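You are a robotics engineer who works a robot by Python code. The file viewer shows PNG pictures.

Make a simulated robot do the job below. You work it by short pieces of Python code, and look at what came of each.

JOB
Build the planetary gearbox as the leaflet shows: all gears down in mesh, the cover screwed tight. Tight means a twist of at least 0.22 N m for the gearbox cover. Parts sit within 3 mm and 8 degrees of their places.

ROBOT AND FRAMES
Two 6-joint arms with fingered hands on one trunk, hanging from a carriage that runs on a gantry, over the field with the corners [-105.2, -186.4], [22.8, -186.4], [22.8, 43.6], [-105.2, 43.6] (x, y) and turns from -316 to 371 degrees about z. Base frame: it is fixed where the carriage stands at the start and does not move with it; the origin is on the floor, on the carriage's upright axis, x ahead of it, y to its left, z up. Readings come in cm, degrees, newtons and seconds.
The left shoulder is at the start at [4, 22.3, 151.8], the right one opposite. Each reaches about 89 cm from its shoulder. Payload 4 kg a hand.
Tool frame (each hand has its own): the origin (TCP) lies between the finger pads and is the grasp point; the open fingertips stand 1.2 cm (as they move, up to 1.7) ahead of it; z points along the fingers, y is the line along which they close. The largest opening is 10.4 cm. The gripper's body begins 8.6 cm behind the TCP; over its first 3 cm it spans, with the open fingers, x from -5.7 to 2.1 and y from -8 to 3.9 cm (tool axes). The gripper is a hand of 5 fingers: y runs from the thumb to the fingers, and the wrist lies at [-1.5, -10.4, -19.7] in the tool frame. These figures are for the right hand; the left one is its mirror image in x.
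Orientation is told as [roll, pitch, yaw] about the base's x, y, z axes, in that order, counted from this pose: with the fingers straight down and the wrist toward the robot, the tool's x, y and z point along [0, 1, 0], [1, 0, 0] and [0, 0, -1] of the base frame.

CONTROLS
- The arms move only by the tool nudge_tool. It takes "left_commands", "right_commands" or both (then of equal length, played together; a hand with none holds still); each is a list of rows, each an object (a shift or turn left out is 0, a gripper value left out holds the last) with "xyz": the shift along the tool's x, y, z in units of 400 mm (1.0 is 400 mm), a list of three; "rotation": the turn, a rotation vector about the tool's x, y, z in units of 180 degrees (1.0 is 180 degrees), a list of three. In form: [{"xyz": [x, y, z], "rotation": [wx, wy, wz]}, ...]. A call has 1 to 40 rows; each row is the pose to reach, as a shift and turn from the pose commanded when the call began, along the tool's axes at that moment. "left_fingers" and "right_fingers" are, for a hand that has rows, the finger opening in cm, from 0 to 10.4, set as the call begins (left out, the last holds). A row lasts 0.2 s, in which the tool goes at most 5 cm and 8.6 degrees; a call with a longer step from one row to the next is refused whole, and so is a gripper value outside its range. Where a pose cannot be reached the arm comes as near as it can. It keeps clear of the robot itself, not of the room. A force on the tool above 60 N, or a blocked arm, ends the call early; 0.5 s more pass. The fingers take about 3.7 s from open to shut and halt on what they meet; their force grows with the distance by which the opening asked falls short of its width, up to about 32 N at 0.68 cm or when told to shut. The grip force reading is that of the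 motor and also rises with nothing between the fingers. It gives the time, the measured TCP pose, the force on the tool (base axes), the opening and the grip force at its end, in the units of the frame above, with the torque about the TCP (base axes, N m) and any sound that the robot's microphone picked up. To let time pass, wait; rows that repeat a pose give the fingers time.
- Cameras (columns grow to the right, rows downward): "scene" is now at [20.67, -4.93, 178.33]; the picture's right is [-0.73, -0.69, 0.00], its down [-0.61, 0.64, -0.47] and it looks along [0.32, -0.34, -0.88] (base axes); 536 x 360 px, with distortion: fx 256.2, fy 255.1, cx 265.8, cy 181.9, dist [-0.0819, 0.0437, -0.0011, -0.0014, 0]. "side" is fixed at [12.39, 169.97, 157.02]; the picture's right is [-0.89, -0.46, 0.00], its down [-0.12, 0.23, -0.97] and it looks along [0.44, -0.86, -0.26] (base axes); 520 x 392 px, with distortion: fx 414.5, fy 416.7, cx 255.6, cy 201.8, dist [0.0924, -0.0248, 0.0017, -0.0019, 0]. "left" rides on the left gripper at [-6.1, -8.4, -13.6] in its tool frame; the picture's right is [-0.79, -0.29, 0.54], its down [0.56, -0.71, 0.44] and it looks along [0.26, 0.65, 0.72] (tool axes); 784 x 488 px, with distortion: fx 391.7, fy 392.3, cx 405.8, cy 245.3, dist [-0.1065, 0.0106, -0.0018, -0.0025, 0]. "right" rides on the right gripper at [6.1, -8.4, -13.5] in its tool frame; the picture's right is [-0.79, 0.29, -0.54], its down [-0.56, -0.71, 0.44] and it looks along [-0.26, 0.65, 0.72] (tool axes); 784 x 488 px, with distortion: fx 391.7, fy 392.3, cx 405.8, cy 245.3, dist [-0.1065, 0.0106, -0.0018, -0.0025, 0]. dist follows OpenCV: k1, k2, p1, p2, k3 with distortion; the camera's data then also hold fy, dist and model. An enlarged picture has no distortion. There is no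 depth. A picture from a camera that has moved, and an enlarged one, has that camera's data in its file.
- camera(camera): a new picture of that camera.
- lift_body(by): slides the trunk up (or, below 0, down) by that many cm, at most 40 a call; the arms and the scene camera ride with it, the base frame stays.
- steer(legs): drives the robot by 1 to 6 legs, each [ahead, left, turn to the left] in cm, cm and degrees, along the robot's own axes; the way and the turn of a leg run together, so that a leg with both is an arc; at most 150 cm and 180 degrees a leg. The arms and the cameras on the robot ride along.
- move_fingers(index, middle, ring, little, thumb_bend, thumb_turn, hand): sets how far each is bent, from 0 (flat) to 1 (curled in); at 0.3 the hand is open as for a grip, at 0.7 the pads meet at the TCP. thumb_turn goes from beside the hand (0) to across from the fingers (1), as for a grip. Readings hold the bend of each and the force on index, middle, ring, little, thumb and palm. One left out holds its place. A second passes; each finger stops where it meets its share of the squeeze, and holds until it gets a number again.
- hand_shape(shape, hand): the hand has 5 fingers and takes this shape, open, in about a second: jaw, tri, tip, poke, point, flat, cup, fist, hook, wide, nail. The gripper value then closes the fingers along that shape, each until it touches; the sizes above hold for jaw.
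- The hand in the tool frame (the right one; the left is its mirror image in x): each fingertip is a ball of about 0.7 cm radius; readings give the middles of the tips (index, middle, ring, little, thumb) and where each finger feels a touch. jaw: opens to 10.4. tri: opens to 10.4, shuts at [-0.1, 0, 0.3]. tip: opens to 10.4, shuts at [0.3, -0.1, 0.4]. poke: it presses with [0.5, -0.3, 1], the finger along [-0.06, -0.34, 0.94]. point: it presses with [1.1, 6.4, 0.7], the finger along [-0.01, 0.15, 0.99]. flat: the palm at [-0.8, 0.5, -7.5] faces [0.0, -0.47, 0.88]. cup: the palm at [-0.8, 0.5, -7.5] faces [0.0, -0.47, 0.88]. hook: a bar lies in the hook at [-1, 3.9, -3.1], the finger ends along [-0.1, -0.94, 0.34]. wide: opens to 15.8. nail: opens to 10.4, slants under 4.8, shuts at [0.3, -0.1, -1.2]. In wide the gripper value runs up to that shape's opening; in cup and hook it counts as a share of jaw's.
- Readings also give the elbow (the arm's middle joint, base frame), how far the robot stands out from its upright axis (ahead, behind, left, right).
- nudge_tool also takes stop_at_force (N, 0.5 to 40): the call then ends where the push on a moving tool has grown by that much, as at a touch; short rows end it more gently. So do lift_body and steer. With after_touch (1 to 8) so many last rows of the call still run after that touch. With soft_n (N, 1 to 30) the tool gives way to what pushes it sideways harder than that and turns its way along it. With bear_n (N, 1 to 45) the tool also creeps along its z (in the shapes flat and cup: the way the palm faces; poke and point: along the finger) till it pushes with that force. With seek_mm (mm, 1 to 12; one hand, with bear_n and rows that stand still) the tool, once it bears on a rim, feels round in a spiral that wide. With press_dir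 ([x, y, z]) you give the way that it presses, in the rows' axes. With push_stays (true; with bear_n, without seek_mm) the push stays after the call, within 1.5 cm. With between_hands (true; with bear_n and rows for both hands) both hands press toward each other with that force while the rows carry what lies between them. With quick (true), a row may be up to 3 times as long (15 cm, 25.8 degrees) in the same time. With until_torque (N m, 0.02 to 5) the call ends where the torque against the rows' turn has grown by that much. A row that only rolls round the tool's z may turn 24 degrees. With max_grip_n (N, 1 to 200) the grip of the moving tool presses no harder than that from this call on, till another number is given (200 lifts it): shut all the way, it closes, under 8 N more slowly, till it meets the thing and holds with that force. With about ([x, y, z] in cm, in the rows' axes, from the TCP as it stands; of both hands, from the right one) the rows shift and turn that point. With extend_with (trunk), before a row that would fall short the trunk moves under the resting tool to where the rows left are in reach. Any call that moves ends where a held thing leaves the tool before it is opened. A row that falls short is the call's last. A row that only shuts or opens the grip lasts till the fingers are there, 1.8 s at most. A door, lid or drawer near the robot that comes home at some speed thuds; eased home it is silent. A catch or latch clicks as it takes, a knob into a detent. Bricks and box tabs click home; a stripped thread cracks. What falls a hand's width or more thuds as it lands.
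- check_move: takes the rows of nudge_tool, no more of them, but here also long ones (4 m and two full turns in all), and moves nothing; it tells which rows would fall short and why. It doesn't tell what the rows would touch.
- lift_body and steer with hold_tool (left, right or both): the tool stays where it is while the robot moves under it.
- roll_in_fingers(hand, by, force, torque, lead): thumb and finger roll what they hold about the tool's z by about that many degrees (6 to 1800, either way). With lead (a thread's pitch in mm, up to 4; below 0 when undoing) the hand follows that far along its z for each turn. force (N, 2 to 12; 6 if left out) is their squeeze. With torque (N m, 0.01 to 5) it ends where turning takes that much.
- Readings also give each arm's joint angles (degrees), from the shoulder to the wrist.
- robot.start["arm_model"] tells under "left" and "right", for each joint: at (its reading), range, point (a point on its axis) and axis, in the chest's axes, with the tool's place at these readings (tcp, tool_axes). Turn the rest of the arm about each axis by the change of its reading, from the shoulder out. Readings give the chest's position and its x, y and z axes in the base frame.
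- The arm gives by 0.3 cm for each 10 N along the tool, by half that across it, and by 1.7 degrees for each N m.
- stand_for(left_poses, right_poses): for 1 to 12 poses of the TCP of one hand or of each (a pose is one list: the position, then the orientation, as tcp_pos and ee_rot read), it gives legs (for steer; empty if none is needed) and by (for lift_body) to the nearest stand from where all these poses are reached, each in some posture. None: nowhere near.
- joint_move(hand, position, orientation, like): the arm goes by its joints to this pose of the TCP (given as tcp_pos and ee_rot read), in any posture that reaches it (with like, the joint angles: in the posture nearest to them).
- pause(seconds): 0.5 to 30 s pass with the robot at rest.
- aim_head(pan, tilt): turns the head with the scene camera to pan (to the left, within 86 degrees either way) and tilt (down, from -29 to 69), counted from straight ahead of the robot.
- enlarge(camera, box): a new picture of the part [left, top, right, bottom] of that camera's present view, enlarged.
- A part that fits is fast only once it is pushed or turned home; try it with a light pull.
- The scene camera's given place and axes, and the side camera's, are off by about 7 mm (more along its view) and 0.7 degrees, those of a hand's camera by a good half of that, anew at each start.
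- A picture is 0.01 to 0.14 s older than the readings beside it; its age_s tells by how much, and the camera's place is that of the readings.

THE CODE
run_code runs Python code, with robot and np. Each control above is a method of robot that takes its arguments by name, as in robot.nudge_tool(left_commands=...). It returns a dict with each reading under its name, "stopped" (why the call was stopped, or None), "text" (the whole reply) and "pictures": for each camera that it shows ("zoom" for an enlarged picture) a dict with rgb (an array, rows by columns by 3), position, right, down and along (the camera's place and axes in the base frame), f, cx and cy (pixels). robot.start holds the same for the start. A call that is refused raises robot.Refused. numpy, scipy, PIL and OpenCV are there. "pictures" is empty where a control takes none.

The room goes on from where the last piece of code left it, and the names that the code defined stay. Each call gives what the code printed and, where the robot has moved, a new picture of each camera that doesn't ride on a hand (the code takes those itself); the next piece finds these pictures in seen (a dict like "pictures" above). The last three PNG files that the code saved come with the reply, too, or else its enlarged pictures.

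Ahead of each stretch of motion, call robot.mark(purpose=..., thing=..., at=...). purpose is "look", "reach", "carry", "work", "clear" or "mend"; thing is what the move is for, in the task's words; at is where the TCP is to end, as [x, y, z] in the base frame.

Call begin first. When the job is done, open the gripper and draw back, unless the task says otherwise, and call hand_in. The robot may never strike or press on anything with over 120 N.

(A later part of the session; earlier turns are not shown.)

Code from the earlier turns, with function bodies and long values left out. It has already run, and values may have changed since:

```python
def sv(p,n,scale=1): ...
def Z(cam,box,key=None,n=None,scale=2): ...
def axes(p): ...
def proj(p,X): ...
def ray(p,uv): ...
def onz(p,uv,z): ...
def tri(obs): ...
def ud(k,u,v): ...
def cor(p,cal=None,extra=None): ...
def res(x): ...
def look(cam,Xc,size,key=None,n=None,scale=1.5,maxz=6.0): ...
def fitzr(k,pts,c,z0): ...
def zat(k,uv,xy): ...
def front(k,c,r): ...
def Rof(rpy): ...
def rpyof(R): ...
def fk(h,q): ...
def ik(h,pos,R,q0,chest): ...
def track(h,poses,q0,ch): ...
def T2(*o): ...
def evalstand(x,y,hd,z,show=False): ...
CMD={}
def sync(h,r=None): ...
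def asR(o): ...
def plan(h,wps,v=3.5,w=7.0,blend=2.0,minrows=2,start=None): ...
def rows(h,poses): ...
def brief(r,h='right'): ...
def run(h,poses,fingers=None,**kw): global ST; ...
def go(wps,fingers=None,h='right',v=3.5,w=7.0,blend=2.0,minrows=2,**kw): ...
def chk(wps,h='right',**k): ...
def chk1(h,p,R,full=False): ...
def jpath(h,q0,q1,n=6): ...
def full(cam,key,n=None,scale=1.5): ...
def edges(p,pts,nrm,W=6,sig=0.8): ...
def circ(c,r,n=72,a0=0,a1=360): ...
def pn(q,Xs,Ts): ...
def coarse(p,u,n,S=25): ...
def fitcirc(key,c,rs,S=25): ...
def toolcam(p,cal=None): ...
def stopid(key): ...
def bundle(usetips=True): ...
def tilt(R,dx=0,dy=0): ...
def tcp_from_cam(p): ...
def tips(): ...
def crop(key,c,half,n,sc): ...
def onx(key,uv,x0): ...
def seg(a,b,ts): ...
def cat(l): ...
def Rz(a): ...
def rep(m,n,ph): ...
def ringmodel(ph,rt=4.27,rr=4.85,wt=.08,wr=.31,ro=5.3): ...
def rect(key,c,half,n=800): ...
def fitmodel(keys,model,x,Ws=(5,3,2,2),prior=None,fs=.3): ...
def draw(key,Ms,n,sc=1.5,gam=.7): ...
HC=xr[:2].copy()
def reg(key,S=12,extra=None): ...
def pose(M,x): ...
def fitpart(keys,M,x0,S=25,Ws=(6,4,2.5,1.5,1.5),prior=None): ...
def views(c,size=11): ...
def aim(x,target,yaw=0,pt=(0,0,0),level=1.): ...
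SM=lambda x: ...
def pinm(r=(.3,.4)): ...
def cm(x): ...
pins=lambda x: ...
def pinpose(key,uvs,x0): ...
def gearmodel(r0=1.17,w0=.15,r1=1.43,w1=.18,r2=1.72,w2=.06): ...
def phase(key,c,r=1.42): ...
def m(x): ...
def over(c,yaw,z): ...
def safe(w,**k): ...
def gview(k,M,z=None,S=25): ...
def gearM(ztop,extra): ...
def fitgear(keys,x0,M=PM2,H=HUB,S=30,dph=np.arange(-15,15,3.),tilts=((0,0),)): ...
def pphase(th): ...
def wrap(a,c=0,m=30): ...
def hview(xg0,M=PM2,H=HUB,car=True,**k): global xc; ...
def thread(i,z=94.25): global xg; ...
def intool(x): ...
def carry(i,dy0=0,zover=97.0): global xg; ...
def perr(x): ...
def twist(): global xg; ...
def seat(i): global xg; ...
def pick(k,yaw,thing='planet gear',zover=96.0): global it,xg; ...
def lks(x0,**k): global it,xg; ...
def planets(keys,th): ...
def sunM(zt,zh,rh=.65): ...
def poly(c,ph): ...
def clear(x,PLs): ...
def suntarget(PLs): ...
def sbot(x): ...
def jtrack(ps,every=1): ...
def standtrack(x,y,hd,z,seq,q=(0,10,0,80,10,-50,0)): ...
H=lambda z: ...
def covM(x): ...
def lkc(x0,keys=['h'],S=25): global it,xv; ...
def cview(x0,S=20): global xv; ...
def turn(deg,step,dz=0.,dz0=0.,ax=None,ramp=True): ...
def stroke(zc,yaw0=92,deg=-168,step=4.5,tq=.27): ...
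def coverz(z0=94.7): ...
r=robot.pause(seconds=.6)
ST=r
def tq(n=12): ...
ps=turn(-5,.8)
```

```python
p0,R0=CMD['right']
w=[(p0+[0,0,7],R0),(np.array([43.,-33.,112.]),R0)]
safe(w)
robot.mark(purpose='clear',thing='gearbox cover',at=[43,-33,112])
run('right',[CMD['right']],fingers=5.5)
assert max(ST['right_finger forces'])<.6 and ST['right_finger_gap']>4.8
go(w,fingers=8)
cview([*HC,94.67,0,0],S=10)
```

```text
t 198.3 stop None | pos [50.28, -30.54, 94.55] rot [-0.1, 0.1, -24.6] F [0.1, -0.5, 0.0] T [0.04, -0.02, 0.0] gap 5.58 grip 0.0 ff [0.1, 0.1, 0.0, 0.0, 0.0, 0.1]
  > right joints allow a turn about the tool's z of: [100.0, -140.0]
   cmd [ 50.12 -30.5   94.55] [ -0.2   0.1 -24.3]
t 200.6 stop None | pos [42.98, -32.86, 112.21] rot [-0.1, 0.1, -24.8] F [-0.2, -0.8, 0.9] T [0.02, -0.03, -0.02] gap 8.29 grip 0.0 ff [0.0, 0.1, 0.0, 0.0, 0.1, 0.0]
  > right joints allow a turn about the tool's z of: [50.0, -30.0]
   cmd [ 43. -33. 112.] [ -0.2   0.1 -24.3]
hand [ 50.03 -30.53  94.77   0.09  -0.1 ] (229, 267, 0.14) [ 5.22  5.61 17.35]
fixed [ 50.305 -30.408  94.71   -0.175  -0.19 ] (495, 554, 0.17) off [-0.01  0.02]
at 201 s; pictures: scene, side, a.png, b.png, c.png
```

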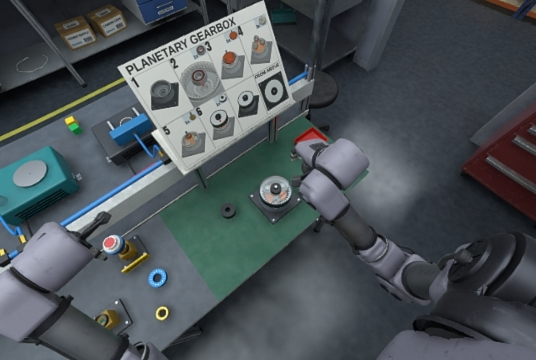

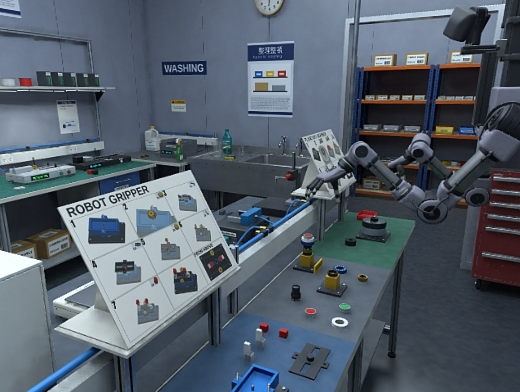

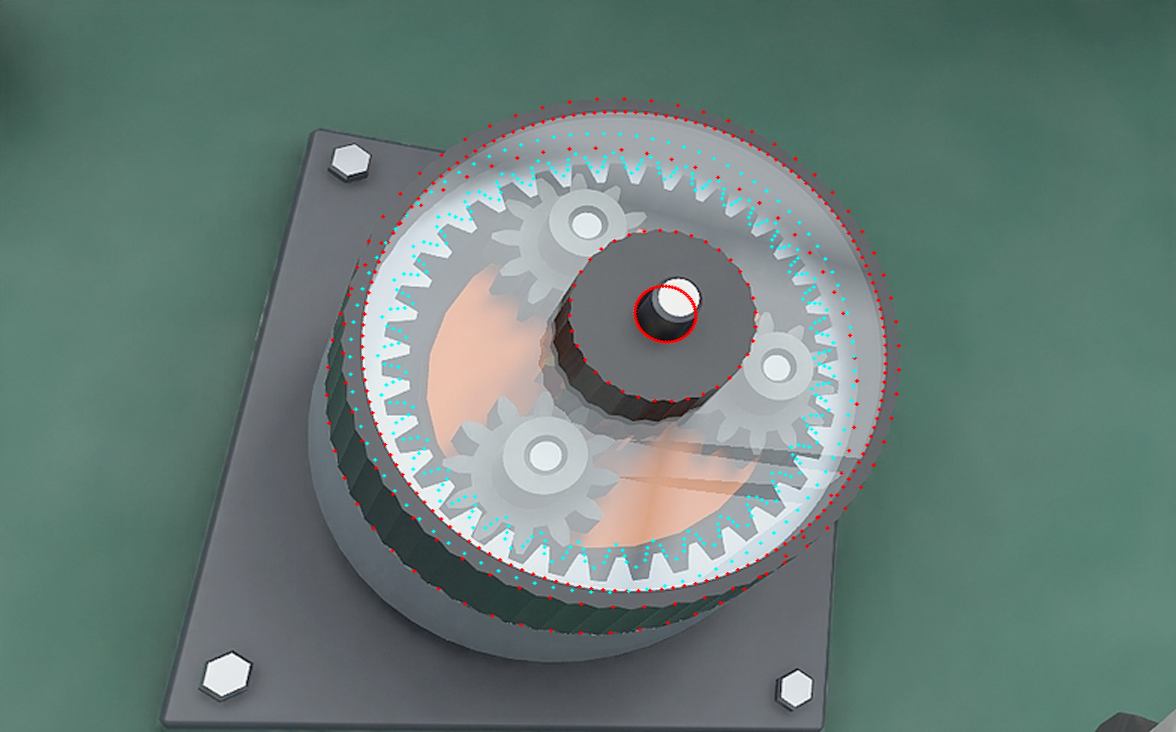

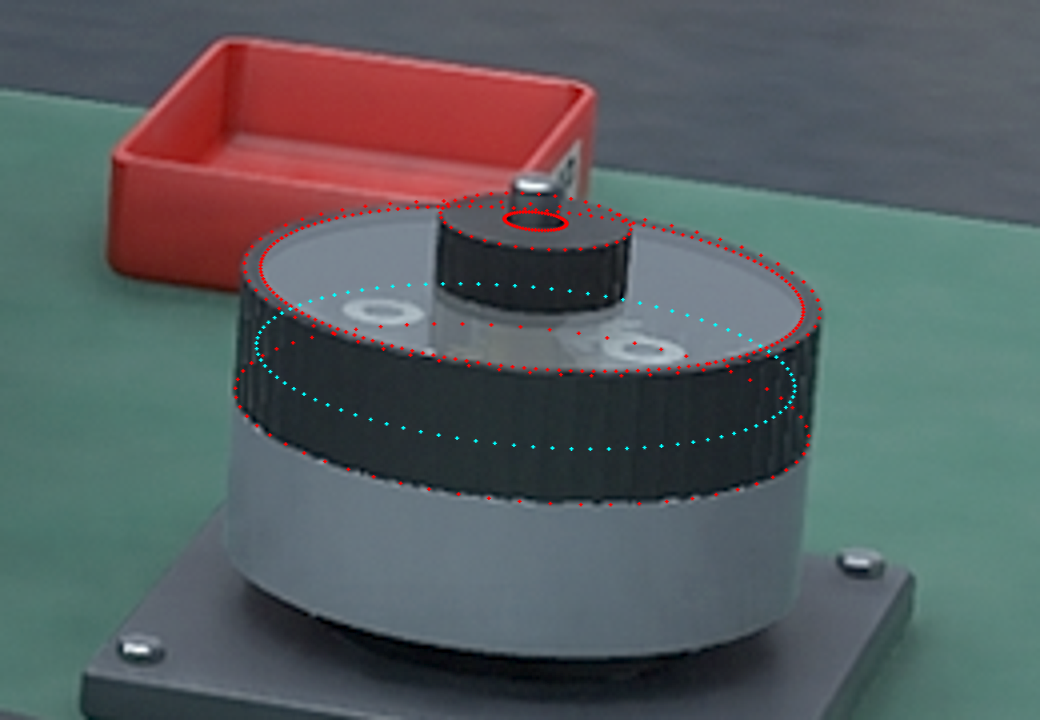

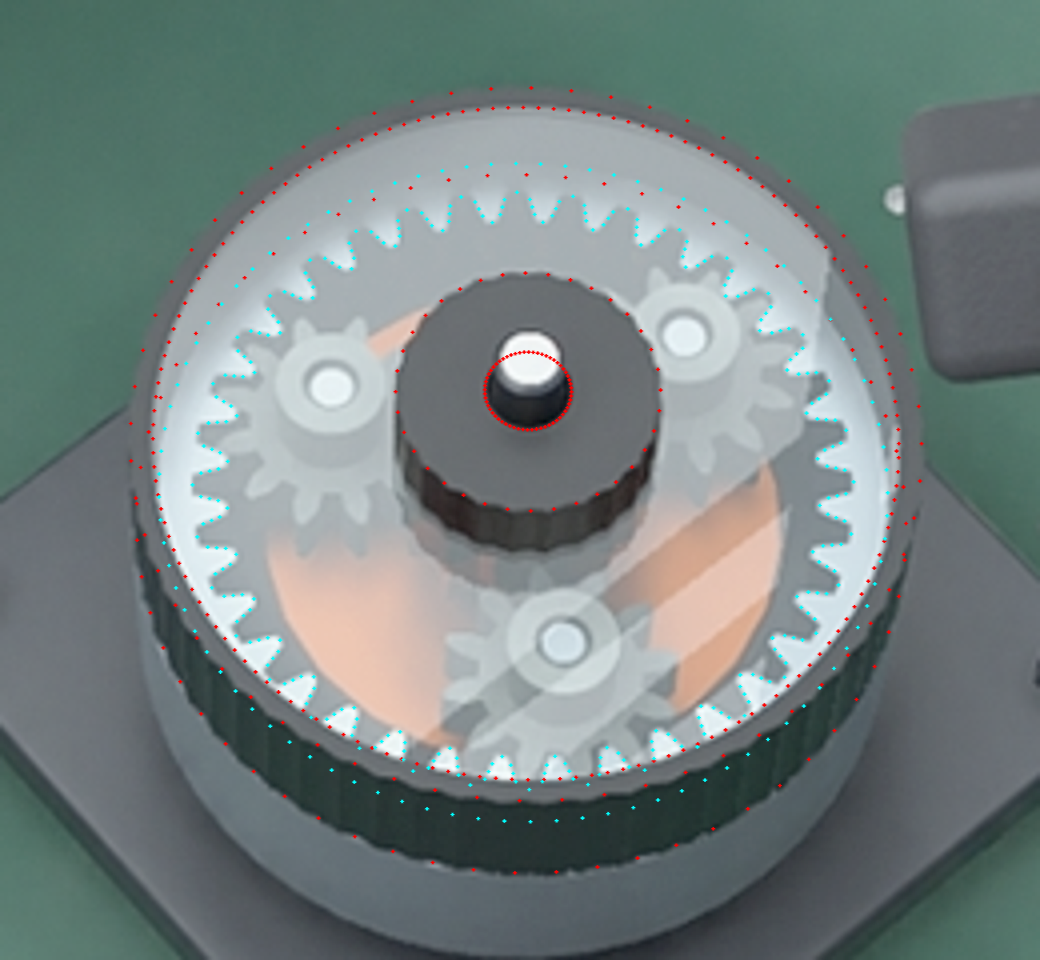

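```python
from PIL import Image
a=robot.enlarge(camera='scene',box=[110,0,310,180])['pictures']['zoom']['rgb'];Image.fromarray(a).save('a.png')
b=robot.enlarge(camera='scene',box=[150,110,380,300])['pictures']['zoom']['rgb'];Image.fromarray(b).save('b.png')
s=robot.start['pictures']
c=np.hstack([s['side']['rgb'],robot.camera(camera='side')['pictures']['side']['rgb']]);Image.fromarray(c).resize((c.shape[1]*3//2,c.shape[0]*3//2)).save('c.png')
```

```text
at 201 s; pictures: a.png, b.png, c.png
```

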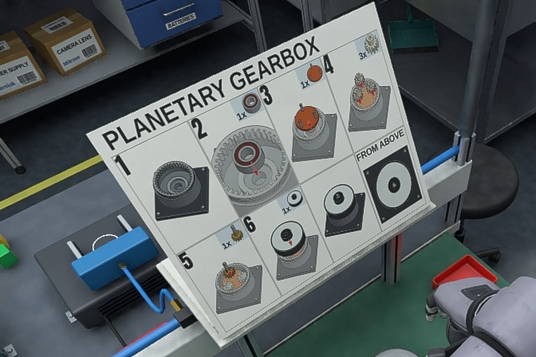

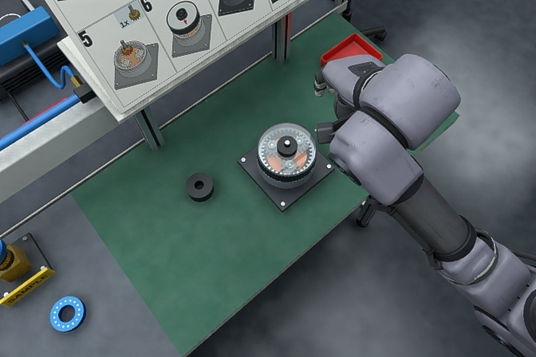

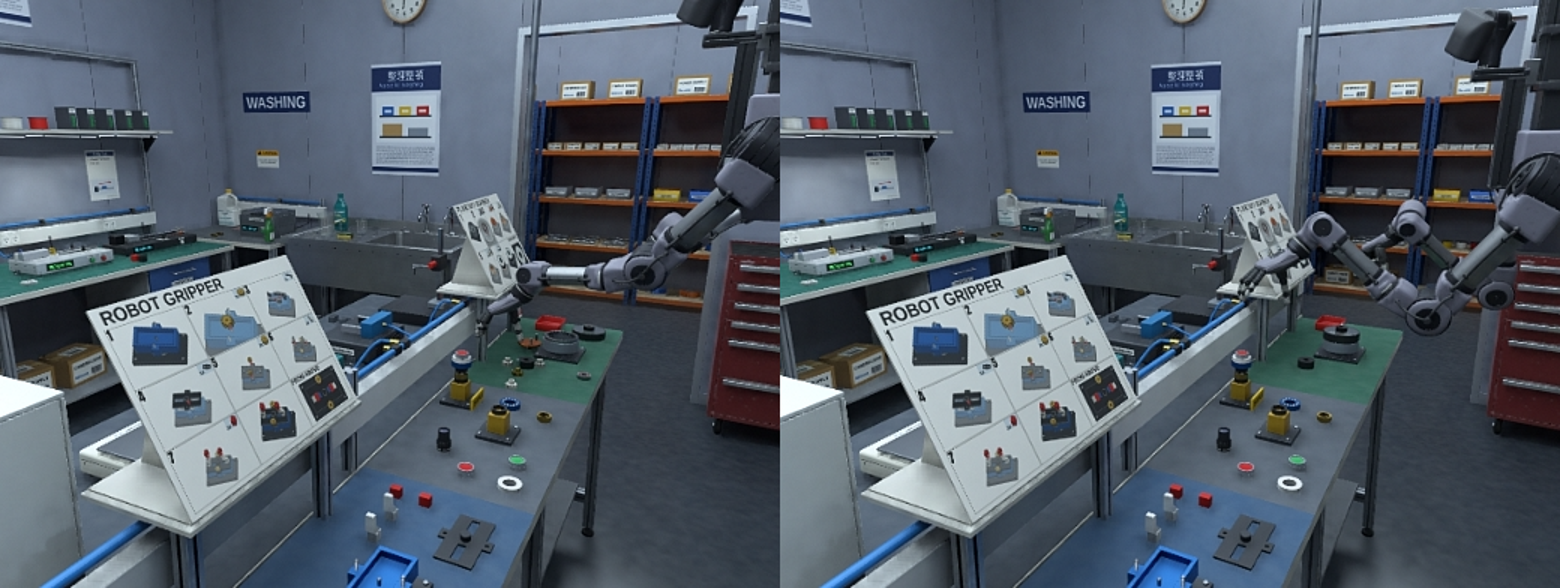

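Request:
hand_in()

```text
Handed in.
```

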